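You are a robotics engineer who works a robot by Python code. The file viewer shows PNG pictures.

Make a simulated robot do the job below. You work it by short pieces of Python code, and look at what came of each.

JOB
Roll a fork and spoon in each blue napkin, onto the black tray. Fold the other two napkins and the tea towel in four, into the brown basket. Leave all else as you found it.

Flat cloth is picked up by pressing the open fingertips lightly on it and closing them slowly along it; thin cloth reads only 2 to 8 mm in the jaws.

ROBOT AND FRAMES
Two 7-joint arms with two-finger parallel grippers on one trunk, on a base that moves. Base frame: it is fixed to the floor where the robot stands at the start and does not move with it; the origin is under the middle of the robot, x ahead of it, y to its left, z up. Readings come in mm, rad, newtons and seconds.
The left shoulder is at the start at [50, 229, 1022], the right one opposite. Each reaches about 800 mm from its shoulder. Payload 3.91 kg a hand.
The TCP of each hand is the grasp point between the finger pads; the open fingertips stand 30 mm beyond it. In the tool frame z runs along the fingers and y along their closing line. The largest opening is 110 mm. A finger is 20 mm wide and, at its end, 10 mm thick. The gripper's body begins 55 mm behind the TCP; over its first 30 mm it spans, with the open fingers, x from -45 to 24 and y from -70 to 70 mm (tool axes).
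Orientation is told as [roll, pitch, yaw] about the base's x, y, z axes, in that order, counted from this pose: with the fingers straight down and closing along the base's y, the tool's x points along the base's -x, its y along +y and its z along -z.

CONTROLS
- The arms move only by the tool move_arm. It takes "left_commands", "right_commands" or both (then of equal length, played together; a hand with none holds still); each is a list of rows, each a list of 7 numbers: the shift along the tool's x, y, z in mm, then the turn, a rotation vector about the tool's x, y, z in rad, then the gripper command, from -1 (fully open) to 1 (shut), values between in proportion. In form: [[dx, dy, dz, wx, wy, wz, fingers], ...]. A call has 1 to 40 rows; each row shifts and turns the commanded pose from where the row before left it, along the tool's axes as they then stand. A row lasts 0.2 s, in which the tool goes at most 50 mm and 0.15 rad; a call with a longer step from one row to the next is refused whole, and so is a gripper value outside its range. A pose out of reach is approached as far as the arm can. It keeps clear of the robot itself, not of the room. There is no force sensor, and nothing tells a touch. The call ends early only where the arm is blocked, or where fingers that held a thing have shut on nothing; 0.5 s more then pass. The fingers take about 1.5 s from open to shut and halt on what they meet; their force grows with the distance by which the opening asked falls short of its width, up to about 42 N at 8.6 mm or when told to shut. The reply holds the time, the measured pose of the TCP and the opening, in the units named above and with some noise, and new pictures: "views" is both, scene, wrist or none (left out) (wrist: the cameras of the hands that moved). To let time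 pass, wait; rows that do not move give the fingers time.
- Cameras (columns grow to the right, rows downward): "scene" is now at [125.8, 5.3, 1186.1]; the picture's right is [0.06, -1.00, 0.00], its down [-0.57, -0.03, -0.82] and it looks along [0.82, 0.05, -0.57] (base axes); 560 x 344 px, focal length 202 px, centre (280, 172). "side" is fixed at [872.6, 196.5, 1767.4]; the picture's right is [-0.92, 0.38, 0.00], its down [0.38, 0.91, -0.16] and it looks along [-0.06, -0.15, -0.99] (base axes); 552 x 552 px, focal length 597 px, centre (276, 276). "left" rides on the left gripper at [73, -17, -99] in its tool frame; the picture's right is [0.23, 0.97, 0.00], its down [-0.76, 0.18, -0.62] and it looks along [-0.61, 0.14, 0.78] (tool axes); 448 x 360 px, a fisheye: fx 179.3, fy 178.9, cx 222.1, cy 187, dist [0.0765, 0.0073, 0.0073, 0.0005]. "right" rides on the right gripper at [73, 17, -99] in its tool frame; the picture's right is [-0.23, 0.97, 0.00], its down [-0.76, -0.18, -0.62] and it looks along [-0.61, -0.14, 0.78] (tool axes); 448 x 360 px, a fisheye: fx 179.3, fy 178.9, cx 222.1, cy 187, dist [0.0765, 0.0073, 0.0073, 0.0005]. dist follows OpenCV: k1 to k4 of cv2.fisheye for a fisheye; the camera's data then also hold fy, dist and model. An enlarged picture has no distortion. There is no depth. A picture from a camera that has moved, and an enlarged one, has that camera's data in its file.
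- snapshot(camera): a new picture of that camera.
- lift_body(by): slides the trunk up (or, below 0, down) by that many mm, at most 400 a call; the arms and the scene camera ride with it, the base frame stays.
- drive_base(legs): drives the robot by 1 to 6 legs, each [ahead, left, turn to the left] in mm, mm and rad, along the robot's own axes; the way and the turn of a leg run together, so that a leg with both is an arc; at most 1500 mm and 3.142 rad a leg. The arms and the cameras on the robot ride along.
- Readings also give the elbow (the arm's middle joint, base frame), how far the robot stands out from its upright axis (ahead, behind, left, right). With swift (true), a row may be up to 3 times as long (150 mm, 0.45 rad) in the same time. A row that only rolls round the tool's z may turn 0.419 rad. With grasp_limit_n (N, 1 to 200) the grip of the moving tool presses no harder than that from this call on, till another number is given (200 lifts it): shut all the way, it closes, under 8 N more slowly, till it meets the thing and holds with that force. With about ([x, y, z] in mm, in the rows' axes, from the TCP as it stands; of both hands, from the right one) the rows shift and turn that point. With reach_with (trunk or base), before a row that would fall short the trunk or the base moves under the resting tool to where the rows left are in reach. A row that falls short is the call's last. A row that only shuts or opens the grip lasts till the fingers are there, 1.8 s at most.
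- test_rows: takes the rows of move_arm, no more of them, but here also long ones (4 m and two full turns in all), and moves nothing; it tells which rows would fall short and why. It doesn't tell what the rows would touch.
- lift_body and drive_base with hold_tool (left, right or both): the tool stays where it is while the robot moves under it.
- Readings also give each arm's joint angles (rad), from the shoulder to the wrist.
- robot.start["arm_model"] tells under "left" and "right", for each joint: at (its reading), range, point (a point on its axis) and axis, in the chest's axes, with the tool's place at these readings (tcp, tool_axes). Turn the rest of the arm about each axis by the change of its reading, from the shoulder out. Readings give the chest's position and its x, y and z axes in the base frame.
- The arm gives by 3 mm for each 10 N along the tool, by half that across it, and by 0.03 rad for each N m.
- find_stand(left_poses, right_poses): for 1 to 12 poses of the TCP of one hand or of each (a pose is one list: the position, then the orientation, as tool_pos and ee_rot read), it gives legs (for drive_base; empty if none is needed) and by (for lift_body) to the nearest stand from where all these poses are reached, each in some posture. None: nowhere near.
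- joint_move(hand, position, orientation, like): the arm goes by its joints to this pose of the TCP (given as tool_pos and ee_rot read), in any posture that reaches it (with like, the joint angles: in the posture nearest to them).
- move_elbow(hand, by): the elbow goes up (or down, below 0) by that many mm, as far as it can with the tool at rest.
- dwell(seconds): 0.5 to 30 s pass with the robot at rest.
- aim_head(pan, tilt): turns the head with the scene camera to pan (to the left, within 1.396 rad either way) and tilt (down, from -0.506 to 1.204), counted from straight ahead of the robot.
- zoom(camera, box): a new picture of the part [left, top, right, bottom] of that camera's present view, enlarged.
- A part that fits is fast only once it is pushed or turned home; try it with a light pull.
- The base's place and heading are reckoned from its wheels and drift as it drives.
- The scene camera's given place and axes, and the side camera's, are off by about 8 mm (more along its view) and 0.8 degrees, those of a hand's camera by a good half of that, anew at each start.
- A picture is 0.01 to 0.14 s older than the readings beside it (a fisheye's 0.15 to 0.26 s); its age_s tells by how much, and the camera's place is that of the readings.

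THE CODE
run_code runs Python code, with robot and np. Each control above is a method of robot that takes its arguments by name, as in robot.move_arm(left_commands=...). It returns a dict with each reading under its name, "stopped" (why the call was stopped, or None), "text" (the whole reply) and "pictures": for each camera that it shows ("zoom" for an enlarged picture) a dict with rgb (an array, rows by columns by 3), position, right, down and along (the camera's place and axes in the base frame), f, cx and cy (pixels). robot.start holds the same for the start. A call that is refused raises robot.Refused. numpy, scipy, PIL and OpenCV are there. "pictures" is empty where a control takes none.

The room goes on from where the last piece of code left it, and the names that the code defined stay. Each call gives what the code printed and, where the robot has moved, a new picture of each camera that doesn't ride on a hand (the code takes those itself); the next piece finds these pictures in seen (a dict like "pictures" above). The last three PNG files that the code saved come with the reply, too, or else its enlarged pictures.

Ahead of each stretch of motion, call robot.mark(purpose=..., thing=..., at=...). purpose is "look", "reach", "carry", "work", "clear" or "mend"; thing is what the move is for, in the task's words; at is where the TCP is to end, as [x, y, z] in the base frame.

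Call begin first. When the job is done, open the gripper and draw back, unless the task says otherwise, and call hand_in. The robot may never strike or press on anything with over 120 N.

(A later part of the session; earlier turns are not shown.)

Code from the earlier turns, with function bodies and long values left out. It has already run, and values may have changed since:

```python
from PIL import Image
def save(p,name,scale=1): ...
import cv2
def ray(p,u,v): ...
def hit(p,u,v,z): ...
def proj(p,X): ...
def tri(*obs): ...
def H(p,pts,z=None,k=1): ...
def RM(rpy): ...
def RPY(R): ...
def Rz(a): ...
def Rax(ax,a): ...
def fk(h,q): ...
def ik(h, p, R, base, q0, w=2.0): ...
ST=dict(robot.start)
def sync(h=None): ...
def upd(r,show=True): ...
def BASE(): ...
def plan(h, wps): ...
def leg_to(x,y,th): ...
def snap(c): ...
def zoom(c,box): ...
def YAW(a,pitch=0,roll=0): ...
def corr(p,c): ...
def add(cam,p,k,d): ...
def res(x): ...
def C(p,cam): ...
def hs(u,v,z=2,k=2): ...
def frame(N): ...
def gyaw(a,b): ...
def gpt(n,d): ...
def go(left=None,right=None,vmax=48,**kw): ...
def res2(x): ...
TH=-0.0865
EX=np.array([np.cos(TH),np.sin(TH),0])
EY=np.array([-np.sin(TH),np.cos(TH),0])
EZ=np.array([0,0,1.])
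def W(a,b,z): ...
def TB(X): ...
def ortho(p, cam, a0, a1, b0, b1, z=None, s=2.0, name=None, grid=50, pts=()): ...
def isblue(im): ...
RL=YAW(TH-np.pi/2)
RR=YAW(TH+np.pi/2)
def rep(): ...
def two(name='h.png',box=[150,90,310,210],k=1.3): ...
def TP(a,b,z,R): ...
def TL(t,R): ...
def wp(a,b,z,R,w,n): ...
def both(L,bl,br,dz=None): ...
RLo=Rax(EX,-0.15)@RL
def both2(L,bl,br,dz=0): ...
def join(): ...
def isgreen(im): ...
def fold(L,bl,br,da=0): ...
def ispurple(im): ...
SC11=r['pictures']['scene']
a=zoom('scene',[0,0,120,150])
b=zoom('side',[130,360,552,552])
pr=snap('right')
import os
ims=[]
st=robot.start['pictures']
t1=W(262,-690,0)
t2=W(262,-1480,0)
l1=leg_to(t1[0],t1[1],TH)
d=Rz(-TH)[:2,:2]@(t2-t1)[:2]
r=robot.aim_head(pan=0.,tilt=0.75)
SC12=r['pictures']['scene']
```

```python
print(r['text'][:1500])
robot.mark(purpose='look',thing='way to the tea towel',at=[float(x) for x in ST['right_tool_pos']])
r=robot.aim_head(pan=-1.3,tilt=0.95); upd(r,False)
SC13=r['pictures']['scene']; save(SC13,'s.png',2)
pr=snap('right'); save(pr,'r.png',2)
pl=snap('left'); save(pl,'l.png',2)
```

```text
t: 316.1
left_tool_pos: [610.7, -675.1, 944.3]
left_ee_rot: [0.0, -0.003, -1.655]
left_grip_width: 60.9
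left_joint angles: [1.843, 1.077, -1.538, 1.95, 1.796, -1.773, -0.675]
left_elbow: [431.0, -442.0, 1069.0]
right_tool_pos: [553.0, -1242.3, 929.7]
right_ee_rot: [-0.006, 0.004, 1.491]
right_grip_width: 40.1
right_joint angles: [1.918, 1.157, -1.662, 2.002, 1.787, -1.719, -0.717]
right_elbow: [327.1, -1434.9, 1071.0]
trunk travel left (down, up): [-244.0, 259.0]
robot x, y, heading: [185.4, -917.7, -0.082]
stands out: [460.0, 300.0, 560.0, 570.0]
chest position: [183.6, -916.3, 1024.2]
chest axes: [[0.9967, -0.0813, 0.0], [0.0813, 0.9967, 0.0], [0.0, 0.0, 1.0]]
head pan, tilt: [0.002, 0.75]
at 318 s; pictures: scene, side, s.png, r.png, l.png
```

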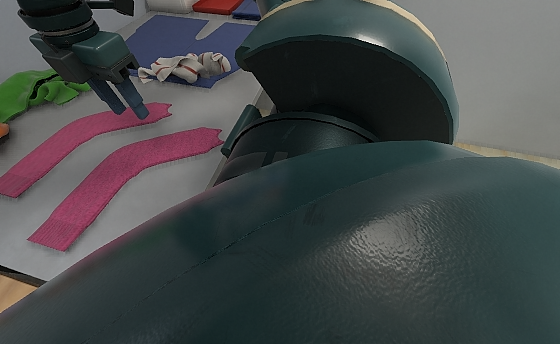

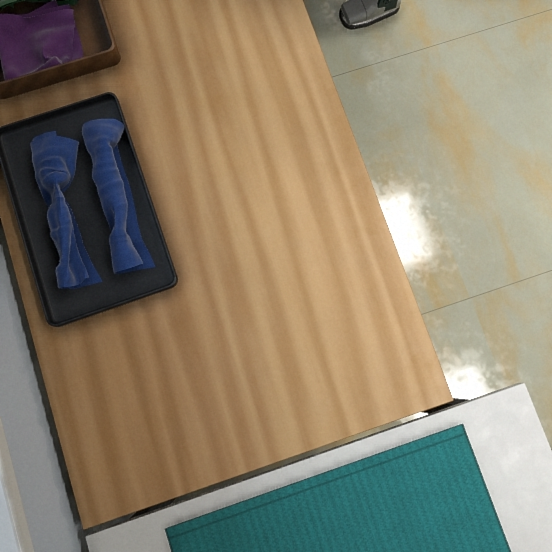

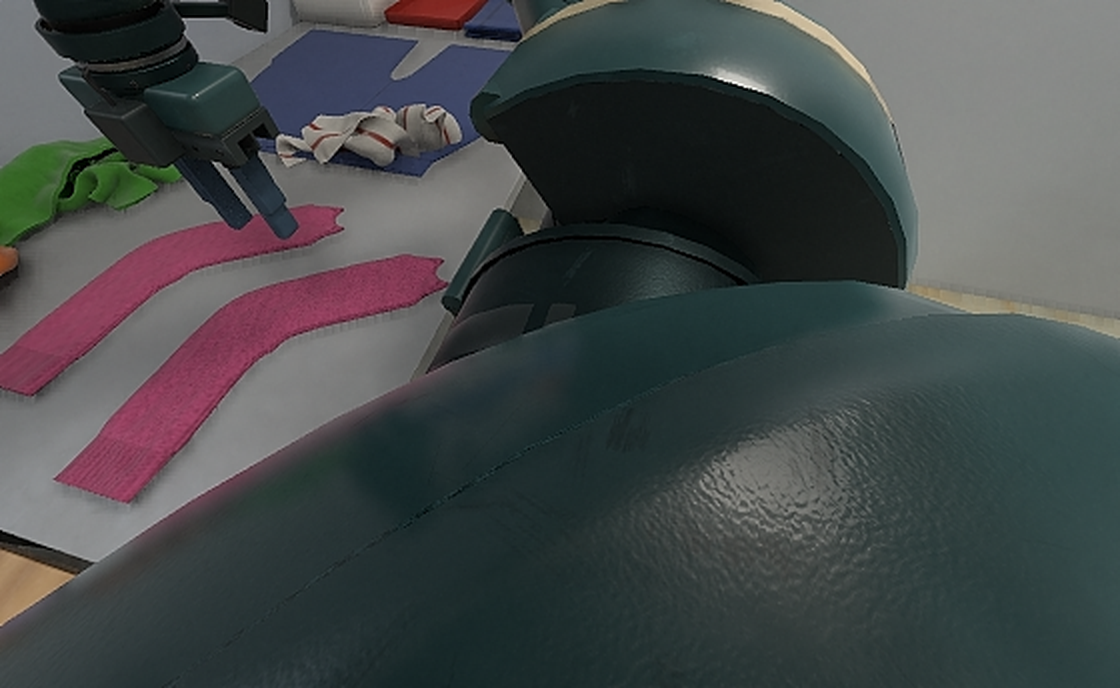

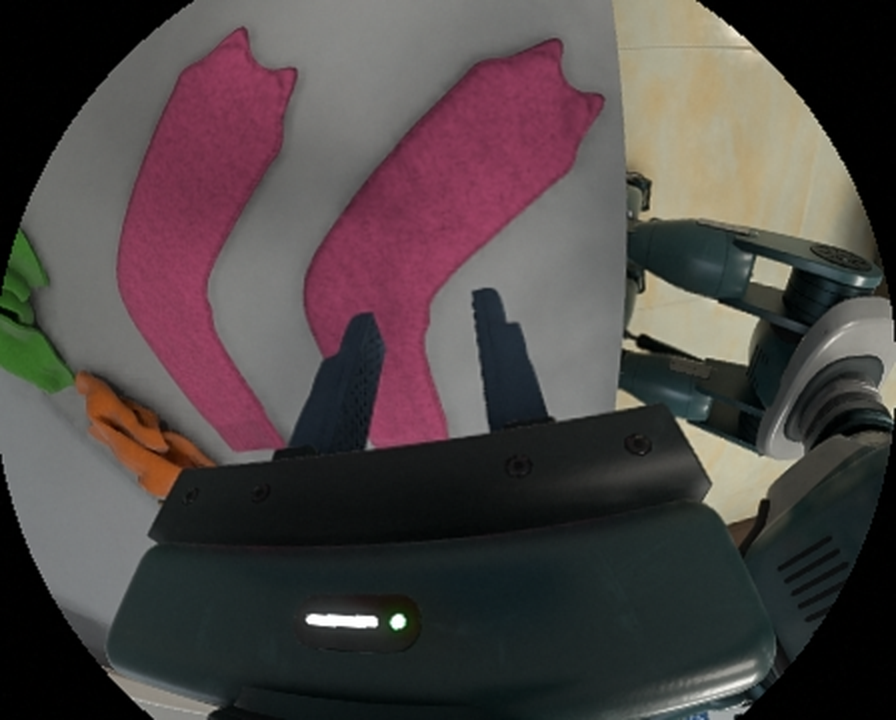

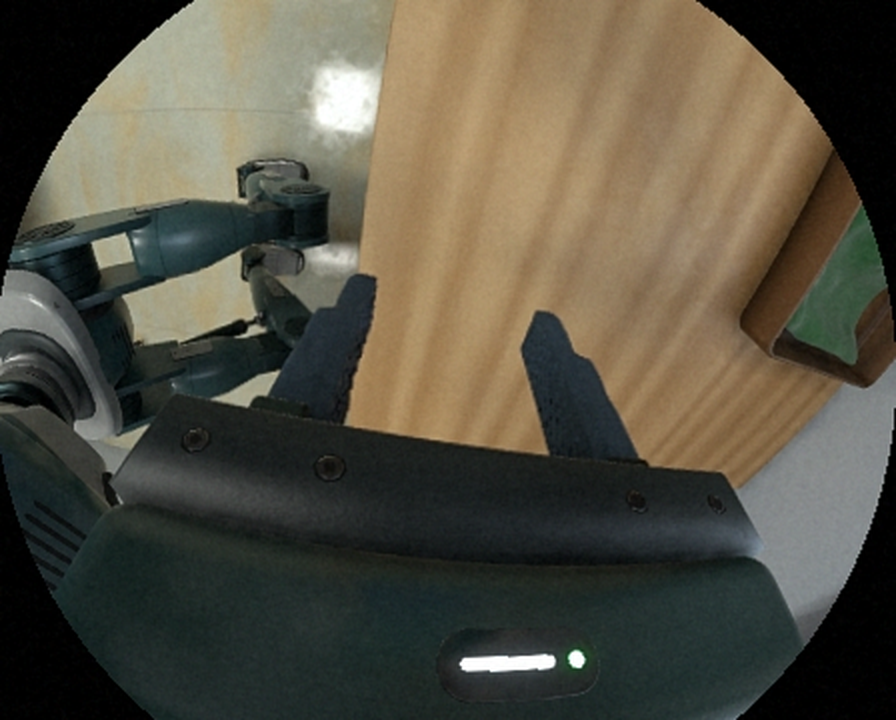

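```python
robot.mark(purpose='reach',thing='tea towel',at=[float(x) for x in W(667,-1212,945)])
b0=np.array(ST['robot x, y, heading']); Rb0=Rz(-b0[2])[:2,:2]
P=[b0[:2],W(208,-905,0)[:2],W(208,-1180,0)[:2],W(262,-1480,0)[:2]]
legs=[[*map(float,Rb0@(P[i+1]-P[i])),0.] for i in range(3)]
r=robot.drive_base(legs=legs); upd(r,False); sync(); print(r['stopped'],ST['robot x, y, heading'],TB([*ST['robot x, y, heading'][:2],0]))
r=robot.aim_head(pan=0.,tilt=0.75); upd(r,False); rep()
SC14=r['pictures']['scene']; save(SC14,'s.png',2)
```

```text
None [130.3, -1496.3, -0.08] [  259.08 -1479.45     0.  ]
left [  663.95 -1202.24   944.6 ] cmd [  663.8  -1201.75   944.6 ] w 60.9
right [  655.87 -1772.36   929.7 ] cmd [  655.83 -1771.87   929.9 ] w 40.1
at 326 s; pictures: scene, side, s.png
```

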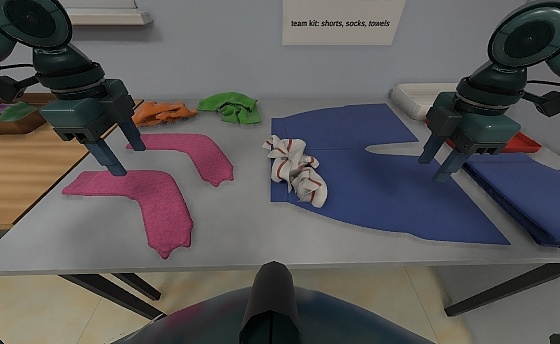

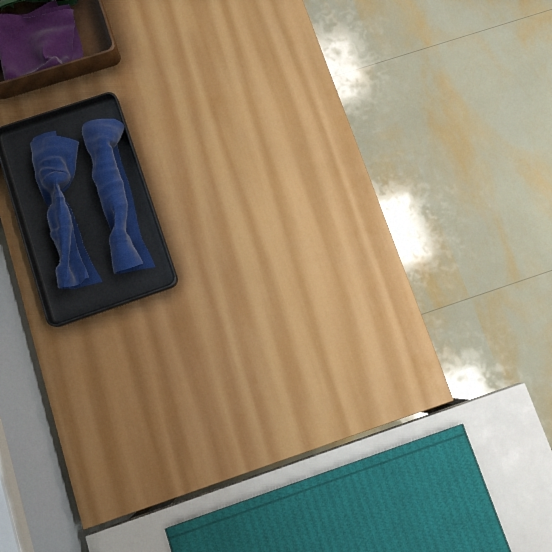

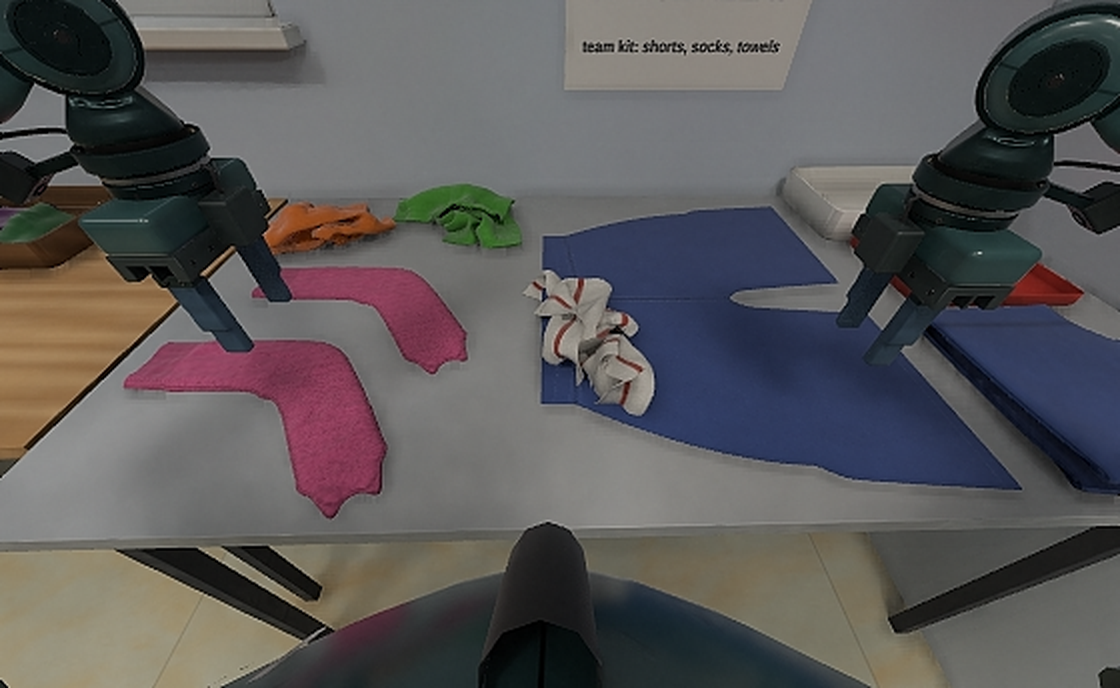

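```python
Z14=zoom('scene',[235,125,357,215]); im=np.clip(255*(Z14['rgb']/255.)**0.85,0,255); save({'rgb':im},'zs.png',2.6)
print(Z14['f'],Z14['position'],TB(Z14['position']))
pl=snap('left');pr=snap('right')
save({'rgb':np.hstack([pl['rgb'],pr['rgb']])},'h.png',1.7)
ortho(Z14,'scene',600,920,-1660,-1380,z=815,s=3.5,name='o.png',grid=20)
```

```text
772.0 [  250.  -1506.3  1175.3] [  379.2  -1479.07  1175.3 ]
at 326 s; pictures: zs.png, h.png, o.png
```

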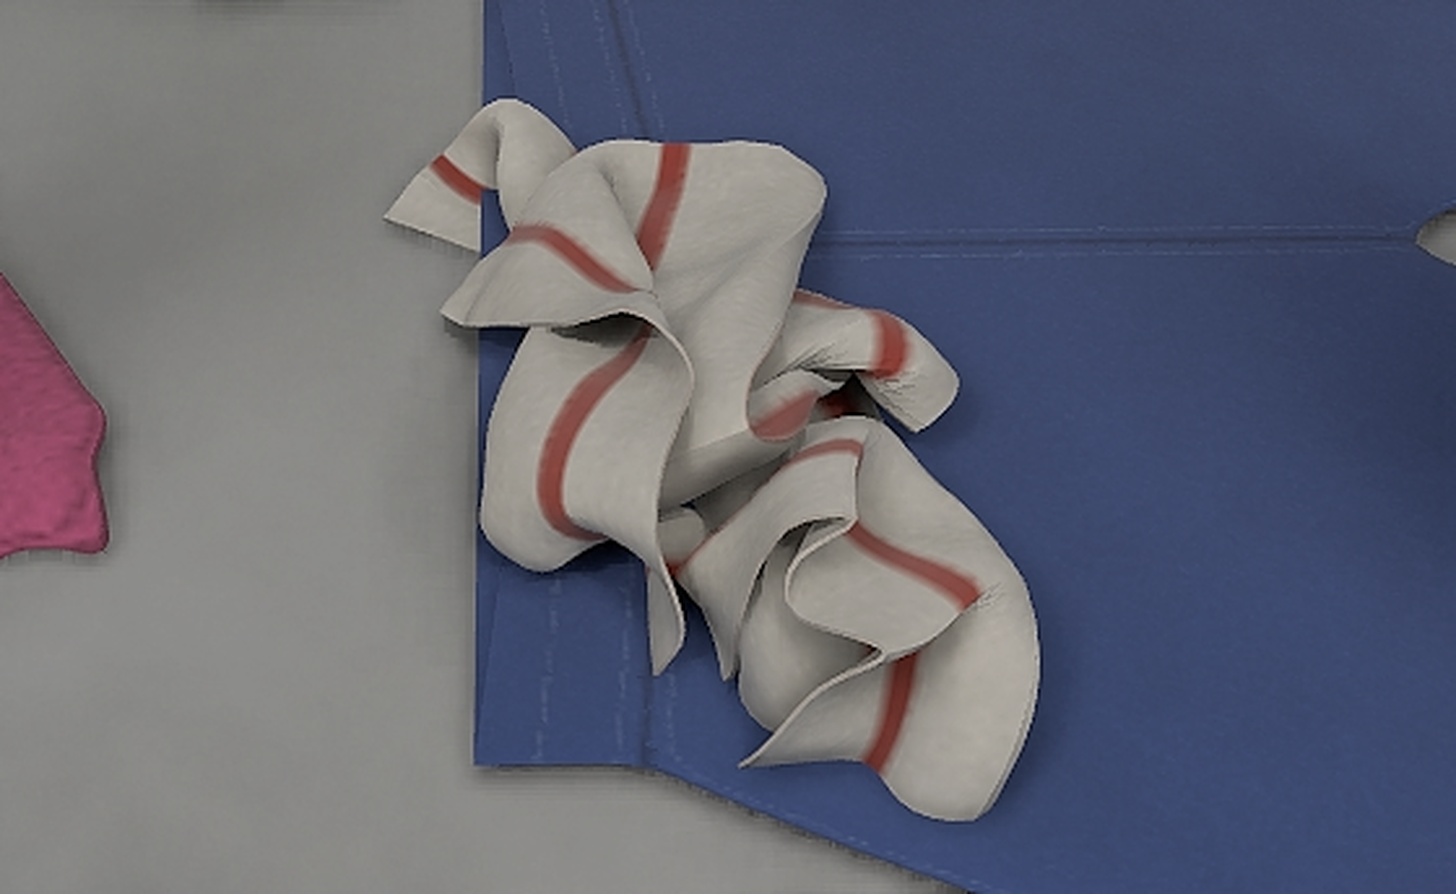

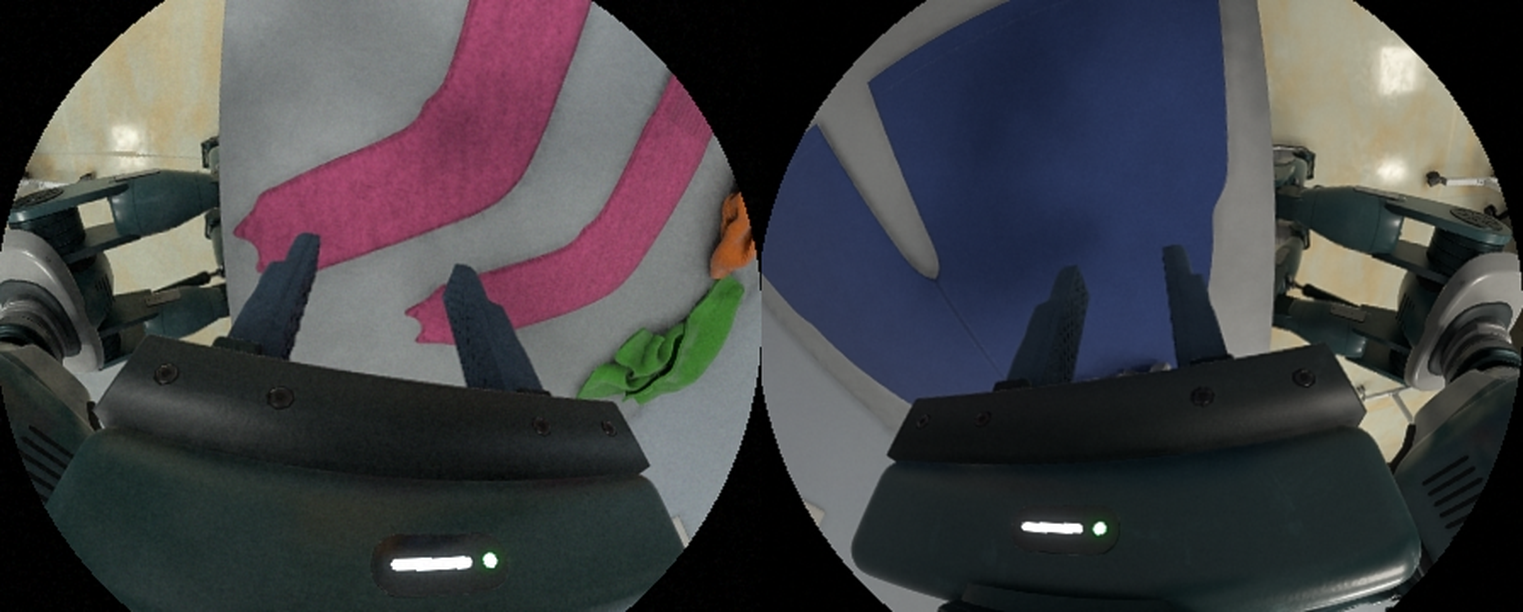

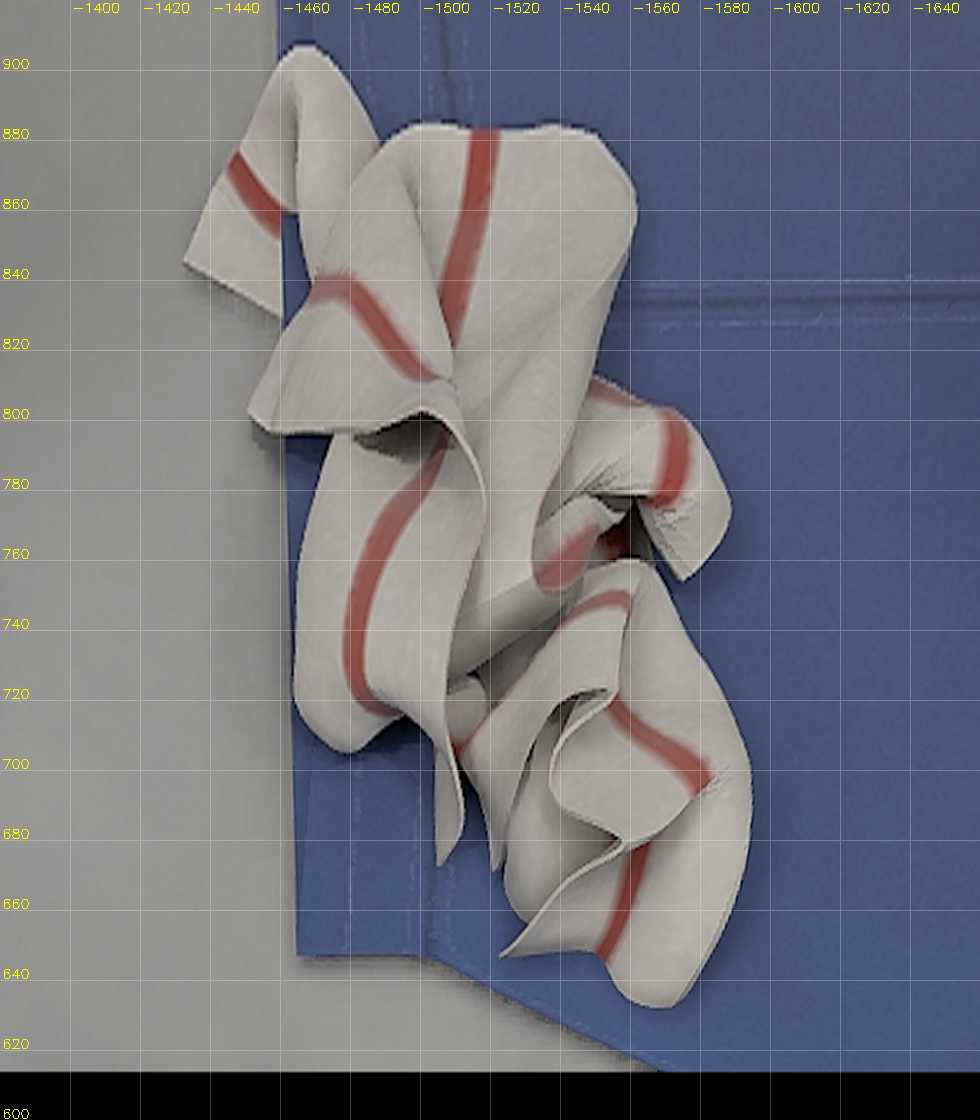

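```python
fs=sorted(os.listdir('pics')); print(len(fs)); print(fs[-40:])
a=zoom('scene',[270,0,410,60]); save(a,'a.png',1.5)
b=zoom('scene',[125,80,275,140]); save(b,'b.png',2)
im=SC11['rgb'][90:210,225:375]; save({'rgb':im},'s.png',7)
```

```text
814
['413_side.json', '413_side.png', '414_zoom.json', '414_zoom.png', '415_zoom.json', '415_zoom.png', '416_right.json', '416_right.png', '418_scene.json', '418_scene.png', '419_scene.json', '419_scene.png', '420_scene.json', '420_scene.png', '420_side.json', '420_side.png', '421_scene.json', '421_scene.png', '422_right.json', '422_right.png', '423_left.json', '423_left.png', '424_scene.json', '424_scene.png', '424_side.json', '424_side.png', '425_scene.json', '425_scene.png', '426_scene.json', '426_scene.png', '427_scene.json', '427_scene.png', '427_side.json', '427_side.png', '428_zoom.json', '428_zoom.png', '429_left.json', '429_left.png', '430_right.json', '430_right.png']
at 326 s; pictures: a.png, b.png, s.png
```

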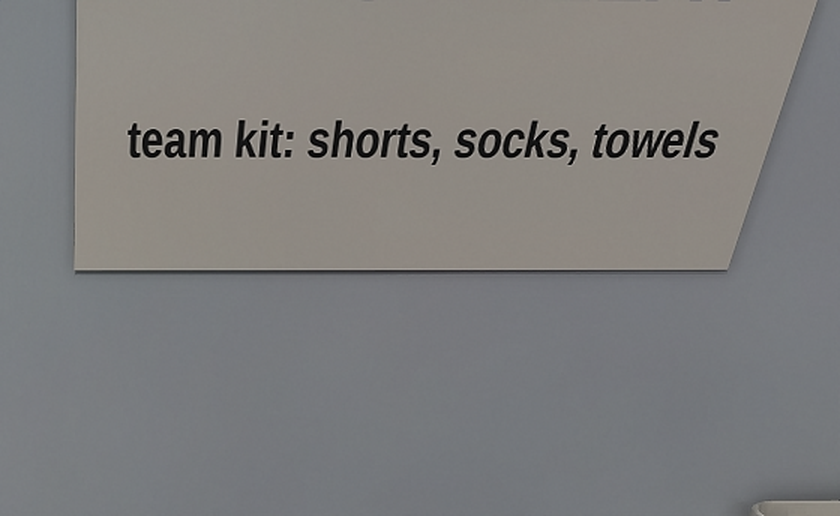

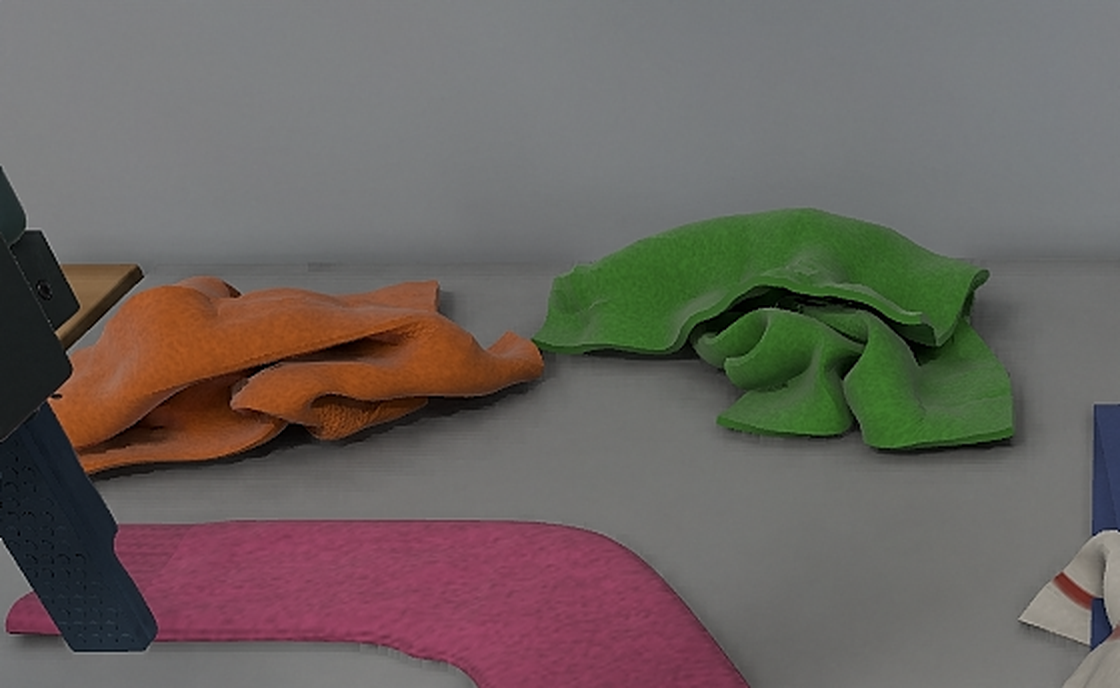

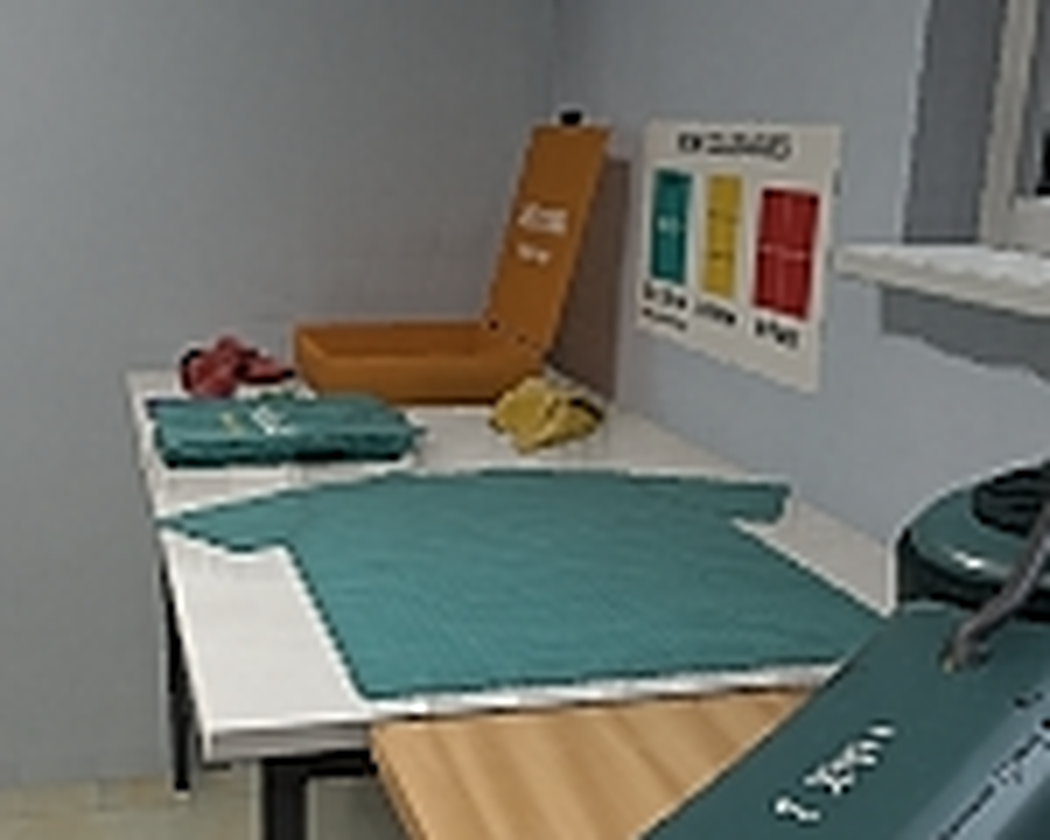

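```python
robot.mark(purpose='reach',thing='tea towel',at=[float(x) for x in W(800,-1410,935)])
r=go(left=[(W(800,-1410,935),RL,70,7)],right=[(W(690,-1615,935),RR,70,7)])
L15=snap('left');R15=snap('right')
for p,c in((L15,'left'),(R15,'right')):
    print(c,np.round(proj(C(p,c),[W(845,-1433,800),W(646,-1523,810),W(672,-1505,810),W(860,-1560,830),W(640,-1590,810)])))
save({'rgb':np.hstack([L15['rgb'],R15['rgb']])},'h.png',1.7)
```

```text
t 328.1 stopped None base [130.3, -1496.5, -0.08] chest z 1023.8
  left [675.0, -1474.4, 934.4] [-0.007, 0.0, -1.653] w 69.7 err [-0.2  -0.56 -0.6 ] elbow [501.0, -1232.9, 1086.0] q [ 1.78  0.27 -1.58  1.19  1.74 -1.69 -0.64]
  right [547.6, -1668.6, 934.7] [0.0, 0.005, 1.484] w 70.0 err [-0.3  -0.03 -0.3 ] elbow [391.1, -1922.9, 1103.0] q [ 1.89  0.66 -1.65  1.83  1.84 -1.63 -0.4 ]
left [[254. 142.]
 [116. 173.]
 [130. 166.]
 [240. 220.]
 [118. 201.]]
right [[165. 224.]
 [258. 176.]
 [243. 187.]
 [121. 188.]
 [257. 135.]]
at 328 s; pictures: scene, side, h.png
```

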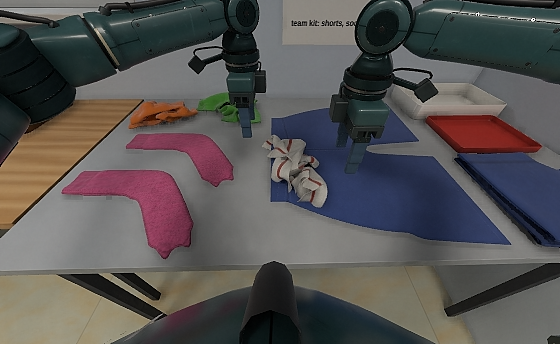

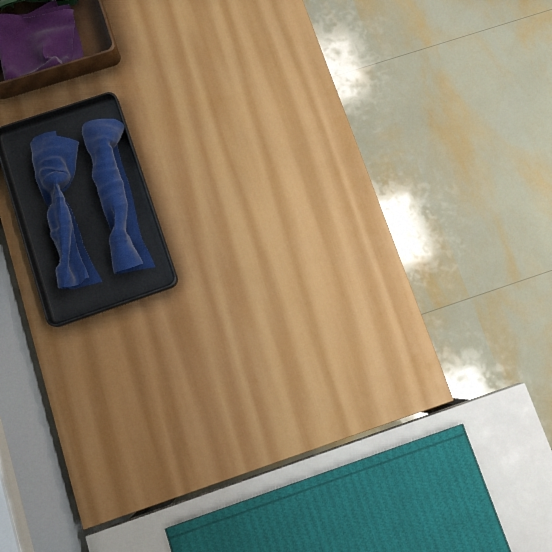

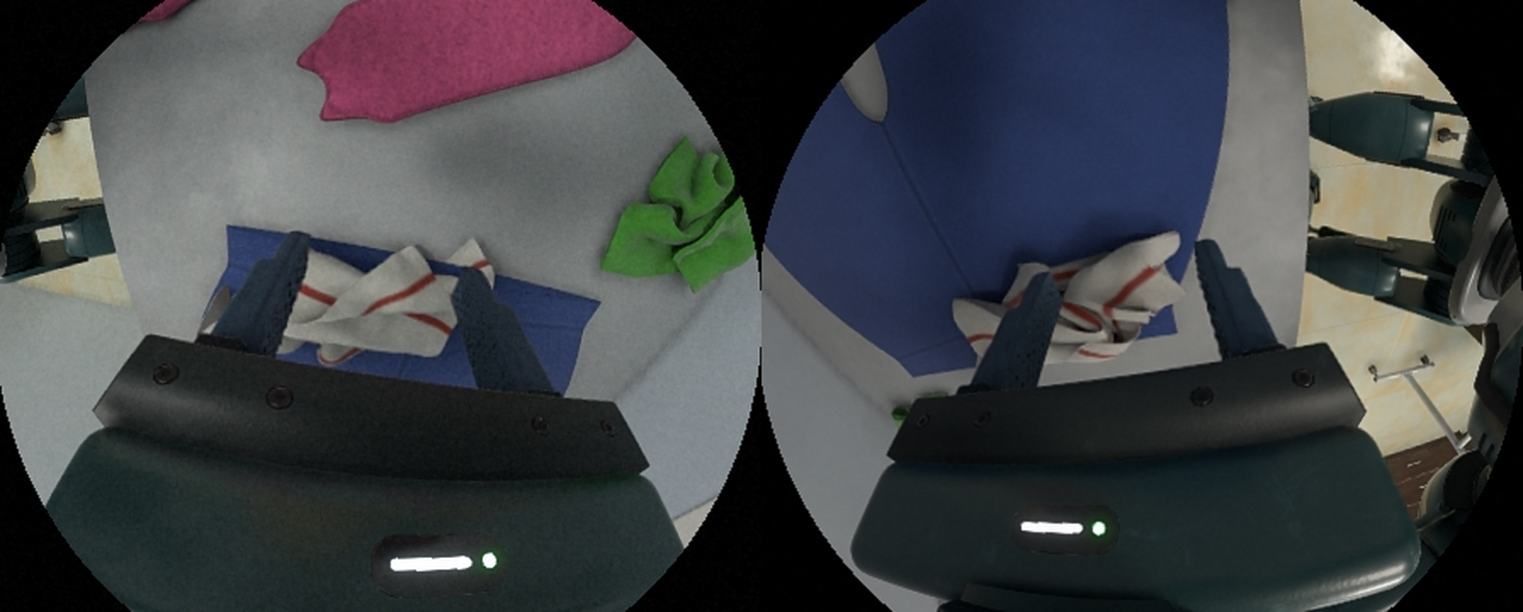

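```python
ZL15=zoom('left',[165,110,305,235]); ZR15=zoom('right',[150,115,270,225])
def gam(p,g=0.7): return {'rgb':np.clip(255*(p['rgb']/255.)**g,0,255)}
save(gam(ZL15,.9),'zl.png',2.2); save(gam(ZR15),'zr.png',2.2)
ZR15b=zoom('right',[95,135,195,230]); save(gam(ZR15b),'zd.png',1.6)
```

```text
at 328 s; pictures: zl.png, zr.png, zd.png
```

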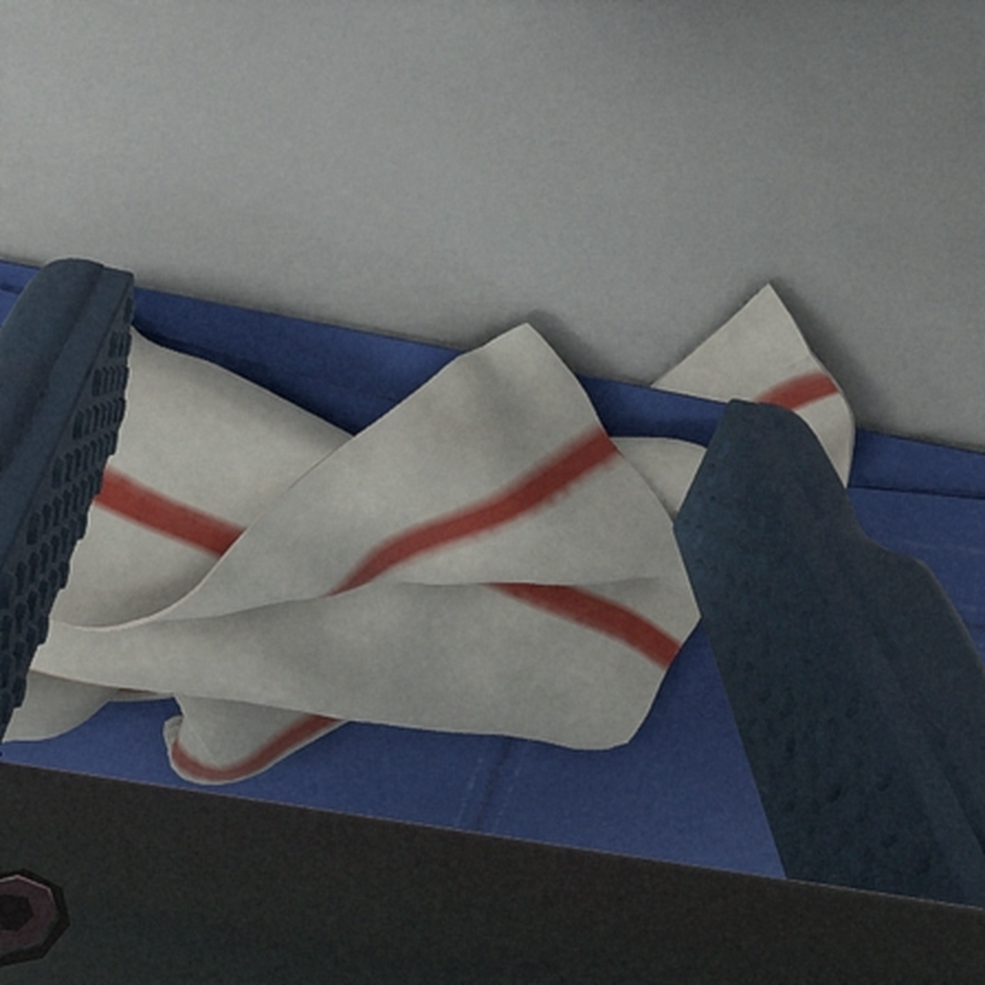

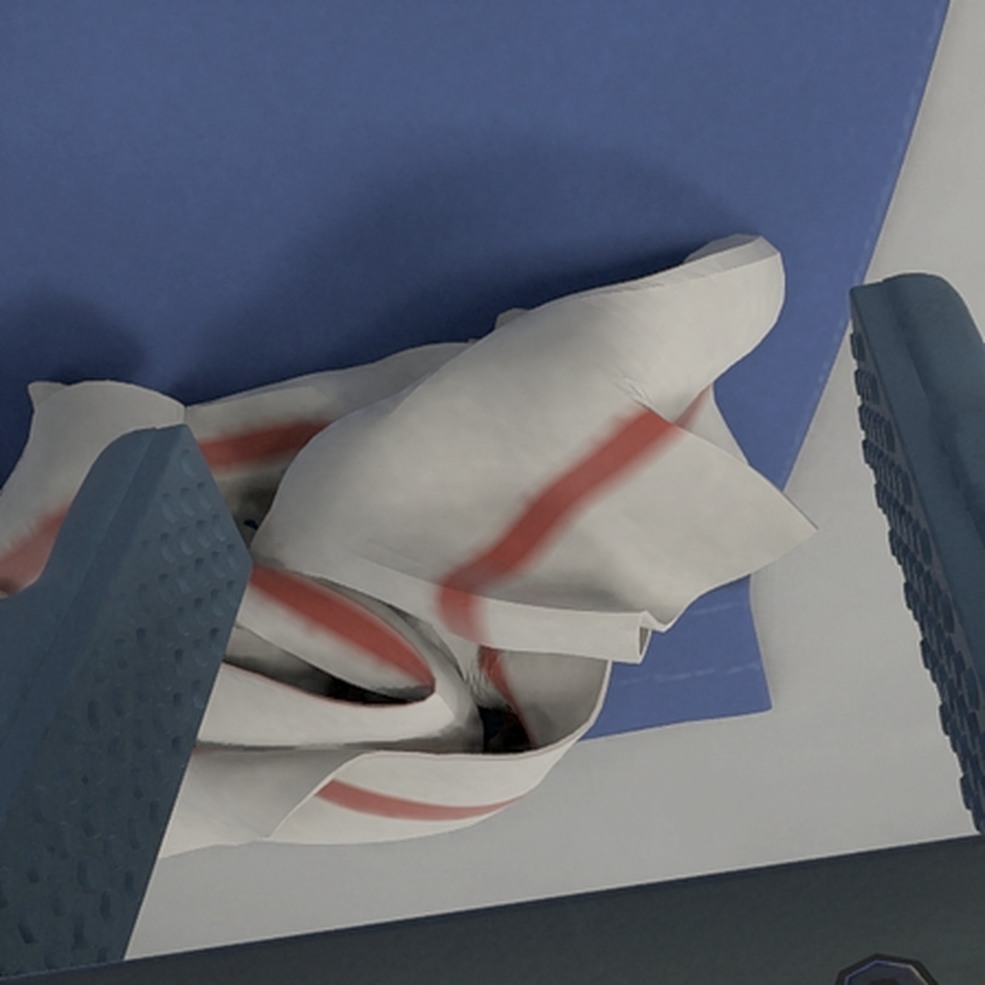

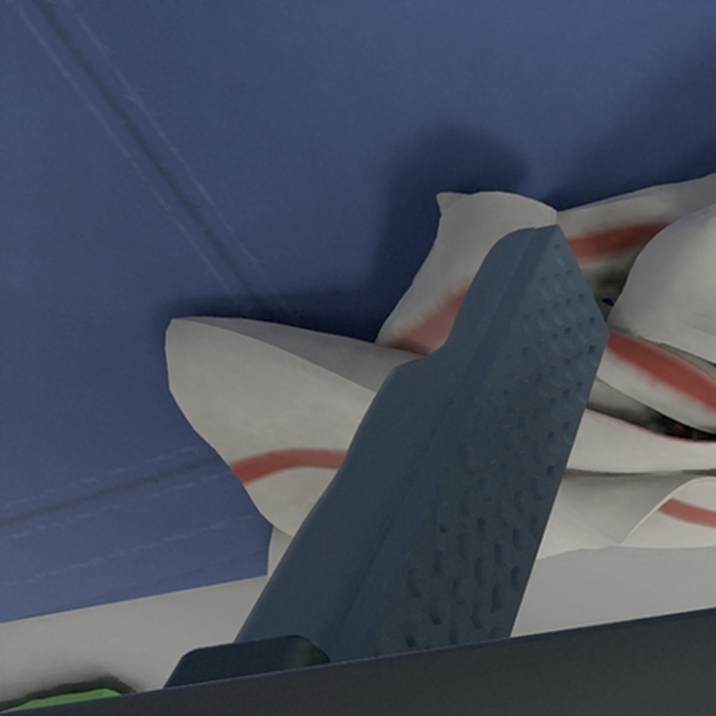

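```python
S=C(Z14,'scene');Lc=C(ZL15,'left');Rc=C(ZR15,'right')
def T3(name,*obs):
    X,res=tri(*[(p,u/k,v/k) for p,u,v,k in obs]);print(name,np.round(TB(X),1),res);return TB(X)
T3('A',(S,385,217,2.6),(Lc,770,284,2.2))
T3('A stripe',(S,437,160,2.6),(Lc,834,383,2.2))
T3('A/waist',(S,480,252,2.6),(Lc,651,385,2.2))
T3('E',(S,442,314,2.6),(Lc,527,323,2.2))
T3('E2',(S,462,327,2.6),(Lc,458,356,2.2))
T3('E stripe',(S,511,234,2.6),(Lc,611,441,2.2))
T3('far stripe top',(S,677,143,2.6),(Lc,674,655,2.2))
T3('D',(S,740,767,2.6),(Rc,818,528,2.2))
T3('D stripe',(S,874,767,2.6),(Rc,711,386,2.2))
T3('shorts corner',(S,475,765,2.6),(Rc,771,709,2.2))
T3('shorts notch',(S,645,767,2.6),(Rc,750,575,2.2))
T3('tip near right',(S,975,818,2.6),(Rc,755,237,2.2))
T3('stripe kink',(S,972,597,2.6),(Rc,660,415,2.2))
T3('stripe top',(S,855,530,2.6),(Rc,460,590,2.2))
T3('C?',(S,727,680,2.6),(Rc,641,661,2.2))
T3('C2?',(S,853,520,2.6),(Rc,641,661,2.2))
T3('B?',(S,657,674,2.6),(Rc,611,662,2.2))
T3('pt',(S,882,655,2.6),(Rc,660,628,2.2))
```

```text
A [  884.7 -1427.6   785. ] [1.1, 1.1]
A stripe [  905.7 -1443.6   792.1] [0.8, 0.8]
A/waist [  868.5 -1457.8   783.6] [1.3, 1.3]
E [  834.5 -1447.7   787. ] [1.2, 1.2]
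E2 [  819.9 -1454.8   794.6] [0.6, 0.6]
E stripe [  860.2 -1467.6   796.7] [1.5, 1.5]
far stripe top [  894.1 -1518.9   806. ] [1.4, 1.4]
D [  655.9 -1524.8   801.9] [0.7, 0.7]
D stripe [  670.4 -1556.2   787.1] [2.4, 2.4]
shorts corner [  671.7 -1462.9   784.4] [0.9, 0.9]
shorts notch [  671.1 -1503.5   783.9] [0.5, 0.5]
tip near right [  658.5 -1580.7   780.6] [0.4, 0.4]
stripe kink [  679.8 -1575.9   833.5] [0.1, 0.1]
stripe top [  717.7 -1550.1   826.4] [8.2, 8.2]
C? [  687.6 -1516.7   811.1] [11.6, 11.6]
C2? [  687.3 -1545.7   855. ] [3.8, 3.8]
B? [  698.8 -1502.7   796.1] [8.6, 8.6]
pt [  676.7 -1547.1   836.5] [14.6, 14.6]
at 328 s; pictures: none, as the robot has not moved
```

```python
ZL15b=zoom('left',[100,145,175,220]); save(gam(ZL15b,.7),'zl.png',2)
Z14b=zoom('scene',[281,163,341,213]); save(gam(Z14b,.9),'zs.png',2)
X=T3('alt',(S,882,655,2.6),(Rc,818,528,2.2))
print(proj(C(ZL15b,'left'),[W(655.9,-1524.8,801.9),W(*X)])*2)
```

```text
alt [  656.9 -1552.4   840.1] [0.1, 0.1]
[[325.78 337.48]
 [237.97 632.55]]
at 328 s; pictures: zl.png, zs.png
```

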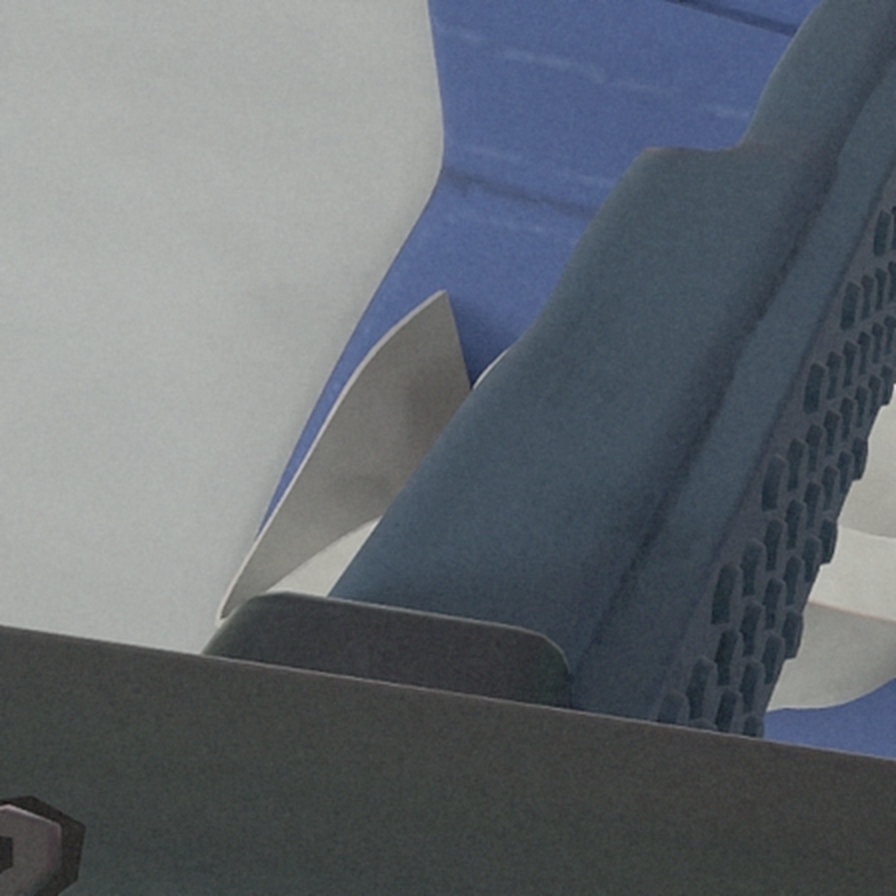

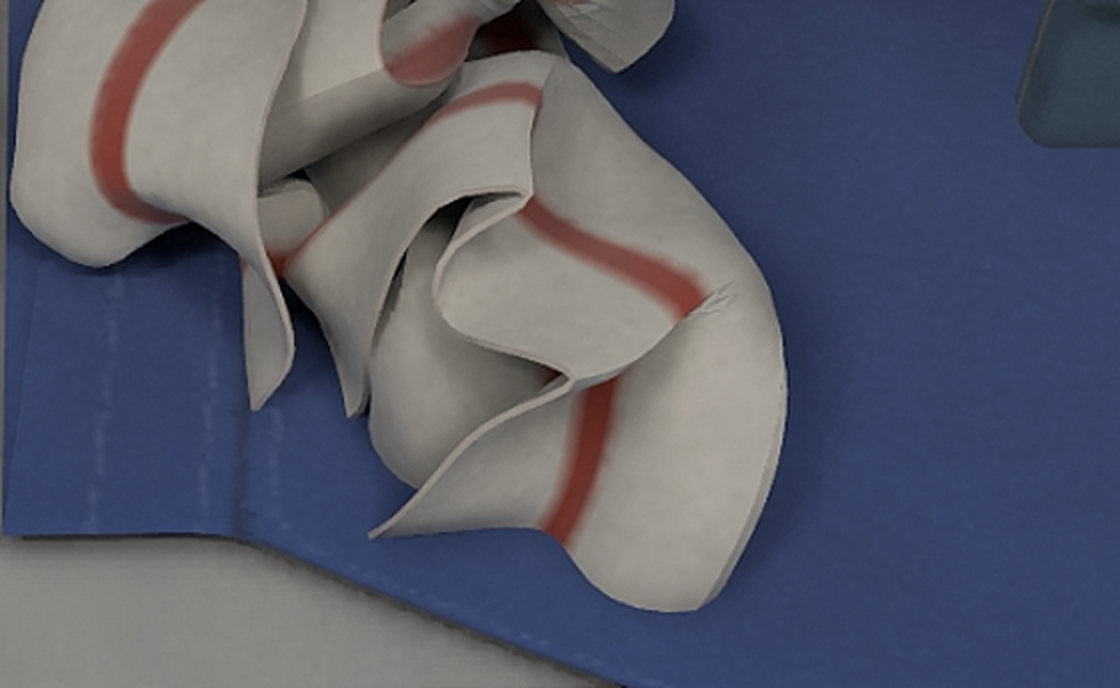

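```python
Sb=C(Z14b,'scene');Lb=C(ZL15b,'left')
T3('D',(Sb,370,538,2),(Lb,445,291,2))
T3('kink',(Sb,572,380,2),(Lb,220,617,2),(Rc,818,528,2.2))
T3('hem mid',(Sb,470,435,2),(Lb,350,378,2))
T3('hem mid2',(Sb,520,405,2),(Lb,280,505,2))
T3('hem low',(Sb,420,490,2),(Lb,400,325,2))
T3('short edge',(Sb,480,530,2),(Lb,470,385,2))
for n,(u,v) in dict(Dtab=(370,538),stripe=(555,538),e=(600,585),tip=(700,607),B=(256,408),Cc=(352,417),bulge=(415,487),bulgeL=(370,415)).items(): print(n,np.round(TB(hit(Sb,u/2,v/2,784)),1),np.round(TB(hit(Sb,u/2,v/2,800)),1))
T3('top',(Sb,527,192,2),(Rc,641,661,2.2));T3('top',(Sb,527,192,2),(Rc,643,615,2.2));T3('S',(Sb,440,290,2),(Rc,665,628,2.2));T3('S',(Sb,440,290,2),(Rc,700,593,2.2))
```

```text
D [  667.8 -1524.9   786.1] [1.2, 1.2]
kink [  656.  -1551.8   840. ] [1.5, 2.2, 1.0]
hem mid [  664.6 -1534.    810.9] [8.0, 8.0]
hem mid2 [  659.6 -1543.1   827.3] [4.4, 4.4]
hem low [  666.2 -1529.2   797.4] [5.2, 5.2]
short edge [  669.8 -1543.9   785.6] [1.2, 1.2]
Dtab [  670.3 -1526.2   784. ] [  657.9 -1524.4   800. ]
stripe [  670.3 -1557.9   784. ] [  657.9 -1554.8   800. ]
e [  660.4 -1564.4   784. ] [  648.4 -1561.    800. ]
tip [  655.8 -1580.6   784. ] [  644.1 -1576.6   800. ]
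B [  699.4 -1507.6   784. ] [  685.8 -1506.6   800. ]
Cc [  697.3 -1524.7   784. ] [  683.8 -1523.    800. ]
bulge [  681.4 -1534.7   784. ] [  668.6 -1532.6   800. ]
bulgeL [  697.7 -1527.9   784. ] [  684.2 -1526.1   800. ]
top [  687.4 -1545.7   855.2] [3.6, 3.6]
top [  688.3 -1548.2   850.2] [0.1, 0.1]
S [  685.3 -1533.9   833.6] [2.7, 2.7]
S [  680.6 -1536.1   833.3] [1.7, 1.7]
at 328 s; pictures: none, as the robot has not moved
```

```python
def curve3(p1,c1,p2,c2,k1=2,k2=2):
    c2=np.array(c2,float);t=np.linspace(0,len(c2)-1,200);d=np.stack([np.interp(t,range(len(c2)),c2[:,i]) for i in(0,1)],1)
    out=[]
    for u,v in c1:
        best=min(((tri((p1,u/k1,v/k1),(p2,x/k2,y/k2))) for x,y in d),key=lambda r:r[1][0]);out.append(np.r_[TB(best[0]),best[1][0]])
    return np.round(np.array(out),1)
print(curve3(Sb,[(370,538),(420,490),(470,435),(520,405),(572,380)],Lb,[(445,291),(400,325),(350,378),(310,445),(280,505),(250,555),(220,617)]))
print(curve3(S,[(442,314),(462,327),(500,326),(540,322),(580,318),(625,310),(660,325),(690,365)],Lc,[(527,323),(458,356),(400,400),(350,440),(300,480),(250,527),(200,585),(160,615),(100,628)],2.6,2.2))
print(curve3(S,[(442,314),(475,265),(511,234),(545,180),(590,148)],Lc,[(527,323),(575,375),(611,441),(670,515),(700,615)],2.6,2.2))
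print(np.round(RLo[:,2]@np.array([EX,EY,EZ]).T,2),np.round(RL[:,0]@np.array([EX,EY,EZ]).T,2),np.round(RR[:,0]@np.array([EX,EY,EZ]).T,2))
print([j['range'] for j in robot.start['arm_model']['right']['joints']] if 'joints' in robot.start['arm_model']['right'] else robot.start['arm_model']['right'])
RD=TL(.15,Rax(EX,-.6)@RL); print(np.round(RD[:,2]@np.array([EX,EY,EZ]).T,2))
RB=Rz(np.pi/2)@RR; print(np.round(RB[:,0]@np.array([EX,EY,EZ]).T,2))
RBh=Rz(np.pi/4)@RR
A1=dict(left=[wp(700,-1420,880,TL(.07,Rax(EX,-.3)@RL),40,5),wp(664,-1495,815,RD,22,6)],right=[wp(800,-1580,905,RBh,55,5),wp(838,-1456,850,RB,44,6)])
r=go(**A1,test=True)
```

```text
[[  664.7 -1525.3   791.1     0. ]
 [  659.6 -1531.9   810.4     0. ]
 [  658.3 -1538.6   825.8     0. ]
 [  656.2 -1545.3   835.6     0. ]
 [  655.4 -1551.4   840.7     1.8]]
[[  823.9 -1449.4   796.7     0. ]
 [  817.7 -1455.4   796.9     0.1]
 [  802.6 -1466.9   810.      0. ]
 [  788.4 -1478.2   823.2     0. ]
 [  778.9 -1488.7   832.4     0. ]
 [  767.1 -1499.9   844.8     0. ]
 [  766.6 -1507.7   838.8     1.6]
 [  765.4 -1516.4   827.4     0.7]]
[[  836.4 -1448.5   786.3     0.1]
 [  851.1 -1458.1   793.3     0. ]
 [  862.1 -1468.6   796.3     0.1]
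 [  877.5 -1478.8   805.2     0.1]
 [  886.9 -1492.6   810.5     0. ]]
[-0.   -0.15 -0.99] [-0.  1.  0.] [-0. -1.  0.]
{'at': [1.76366, 0.61244, -1.47096, 1.90049, -1.35193, 1.71566, -1.82108], 'range': [[-1.15192, 2.96706], [-0.40143, 2.56563], [-2.56563, 2.56563], [0.03491, 2.51327], [-2.86234, 2.86234], [-2.00713, 2.00713], [-3.00197, 3.00197]], 'point': [[50.0, -164.6, 0.0], [50.0, -229.0, 0.0], [124.7, -282.5, 14.6], [309.8, -390.9, 52.8], [352.8, -304.7, 71.1], [404.4, -109.6, 100.8], [404.5, -109.6, 45.8]], 'axis': [[0.0, -1.0, 0.0], [0.1917, 0.0, -0.9814], [0.803, -0.5749, 0.1569], [-0.2471, -0.0816, 0.9656], [0.2531, 0.9564, 0.1456], [-0.9667, 0.2559, -0.0008], [0.0011, 0.0011, -1.0]], 'slides': [False, False, False, False, False, False, False], 'tcp': [404.6, -109.4, -89.2], 'tool_axes': [[-1.0, 0.0085, -0.0011], [0.0085, 1.0, 0.0011], [0.0011, 0.0011, -1.0]]}
[ 0.12 -0.56 -0.82]
[ 1. -0.  0.]
left_commands 12 max step 22.1 0.052
right_commands 12 max step 30.8 0.131
every row is in reach
at 328 s; pictures: scene, side
```

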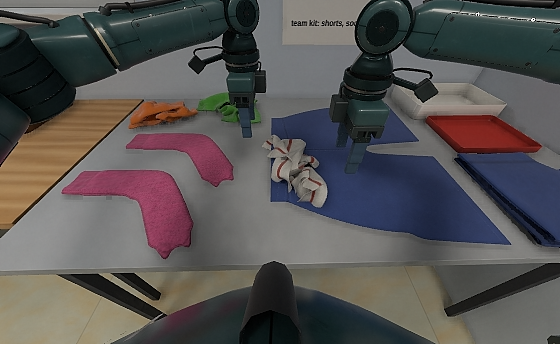

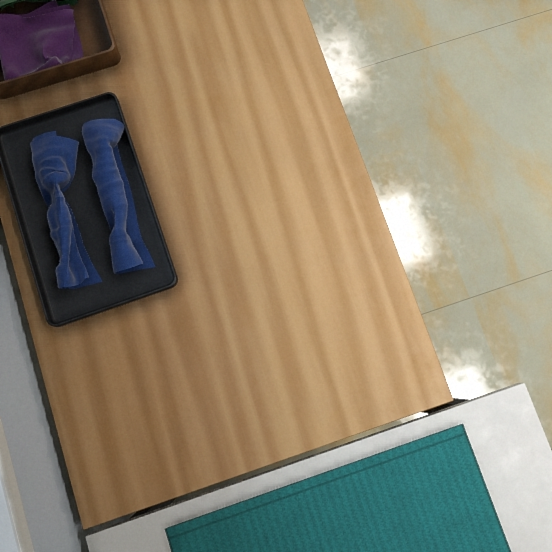

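```python
robot.mark(purpose='reach',thing='tea towel',at=[float(x) for x in TP(662,-1543,796,RD)])
A1=dict(left=[wp(700,-1420,880,TL(.07,Rax(EX,-.3)@RL),40,5),wp(663,-1498,815,RD,22,6)],right=[wp(800,-1580,905,RBh,55,5),wp(838,-1453,840,RB,50,6)])
r=go(**A1)
ZL16=zoom('left',[140,80,320,240]); ZR16=zoom('right',[130,80,310,240])
save({'rgb':np.hstack([gam(ZL16)['rgb'],gam(ZR16)['rgb']])},'h.png',1.7)
Z16=zoom('scene',[235,125,357,215]); save(gam(Z16,.85),'zs.png',2)
```

```text
t 331.1 stopped None base [130.3, -1496.5, -0.08] chest z 1024.7
  left [528.6, -1533.1, 839.7] [0.18, -0.588, -1.759] w 22.4 err [-0.28 -0.62  0.22] elbow [472.1, -1127.2, 989.1] q [ 1.43  0.63 -1.52  2.05  1.42 -0.99 -0.2 ]
  right [708.8, -1520.4, 869.1] [0.004, -0.005, 3.056] w 51.0 err [-0.54 -0.44 -0.9 ] elbow [470.9, -1701.0, 1046.9] q [ 1.65 -0.1  -1.6   0.69  1.65 -1.61 -2.34]
at 331 s; pictures: scene, side, h.png, zs.png
```

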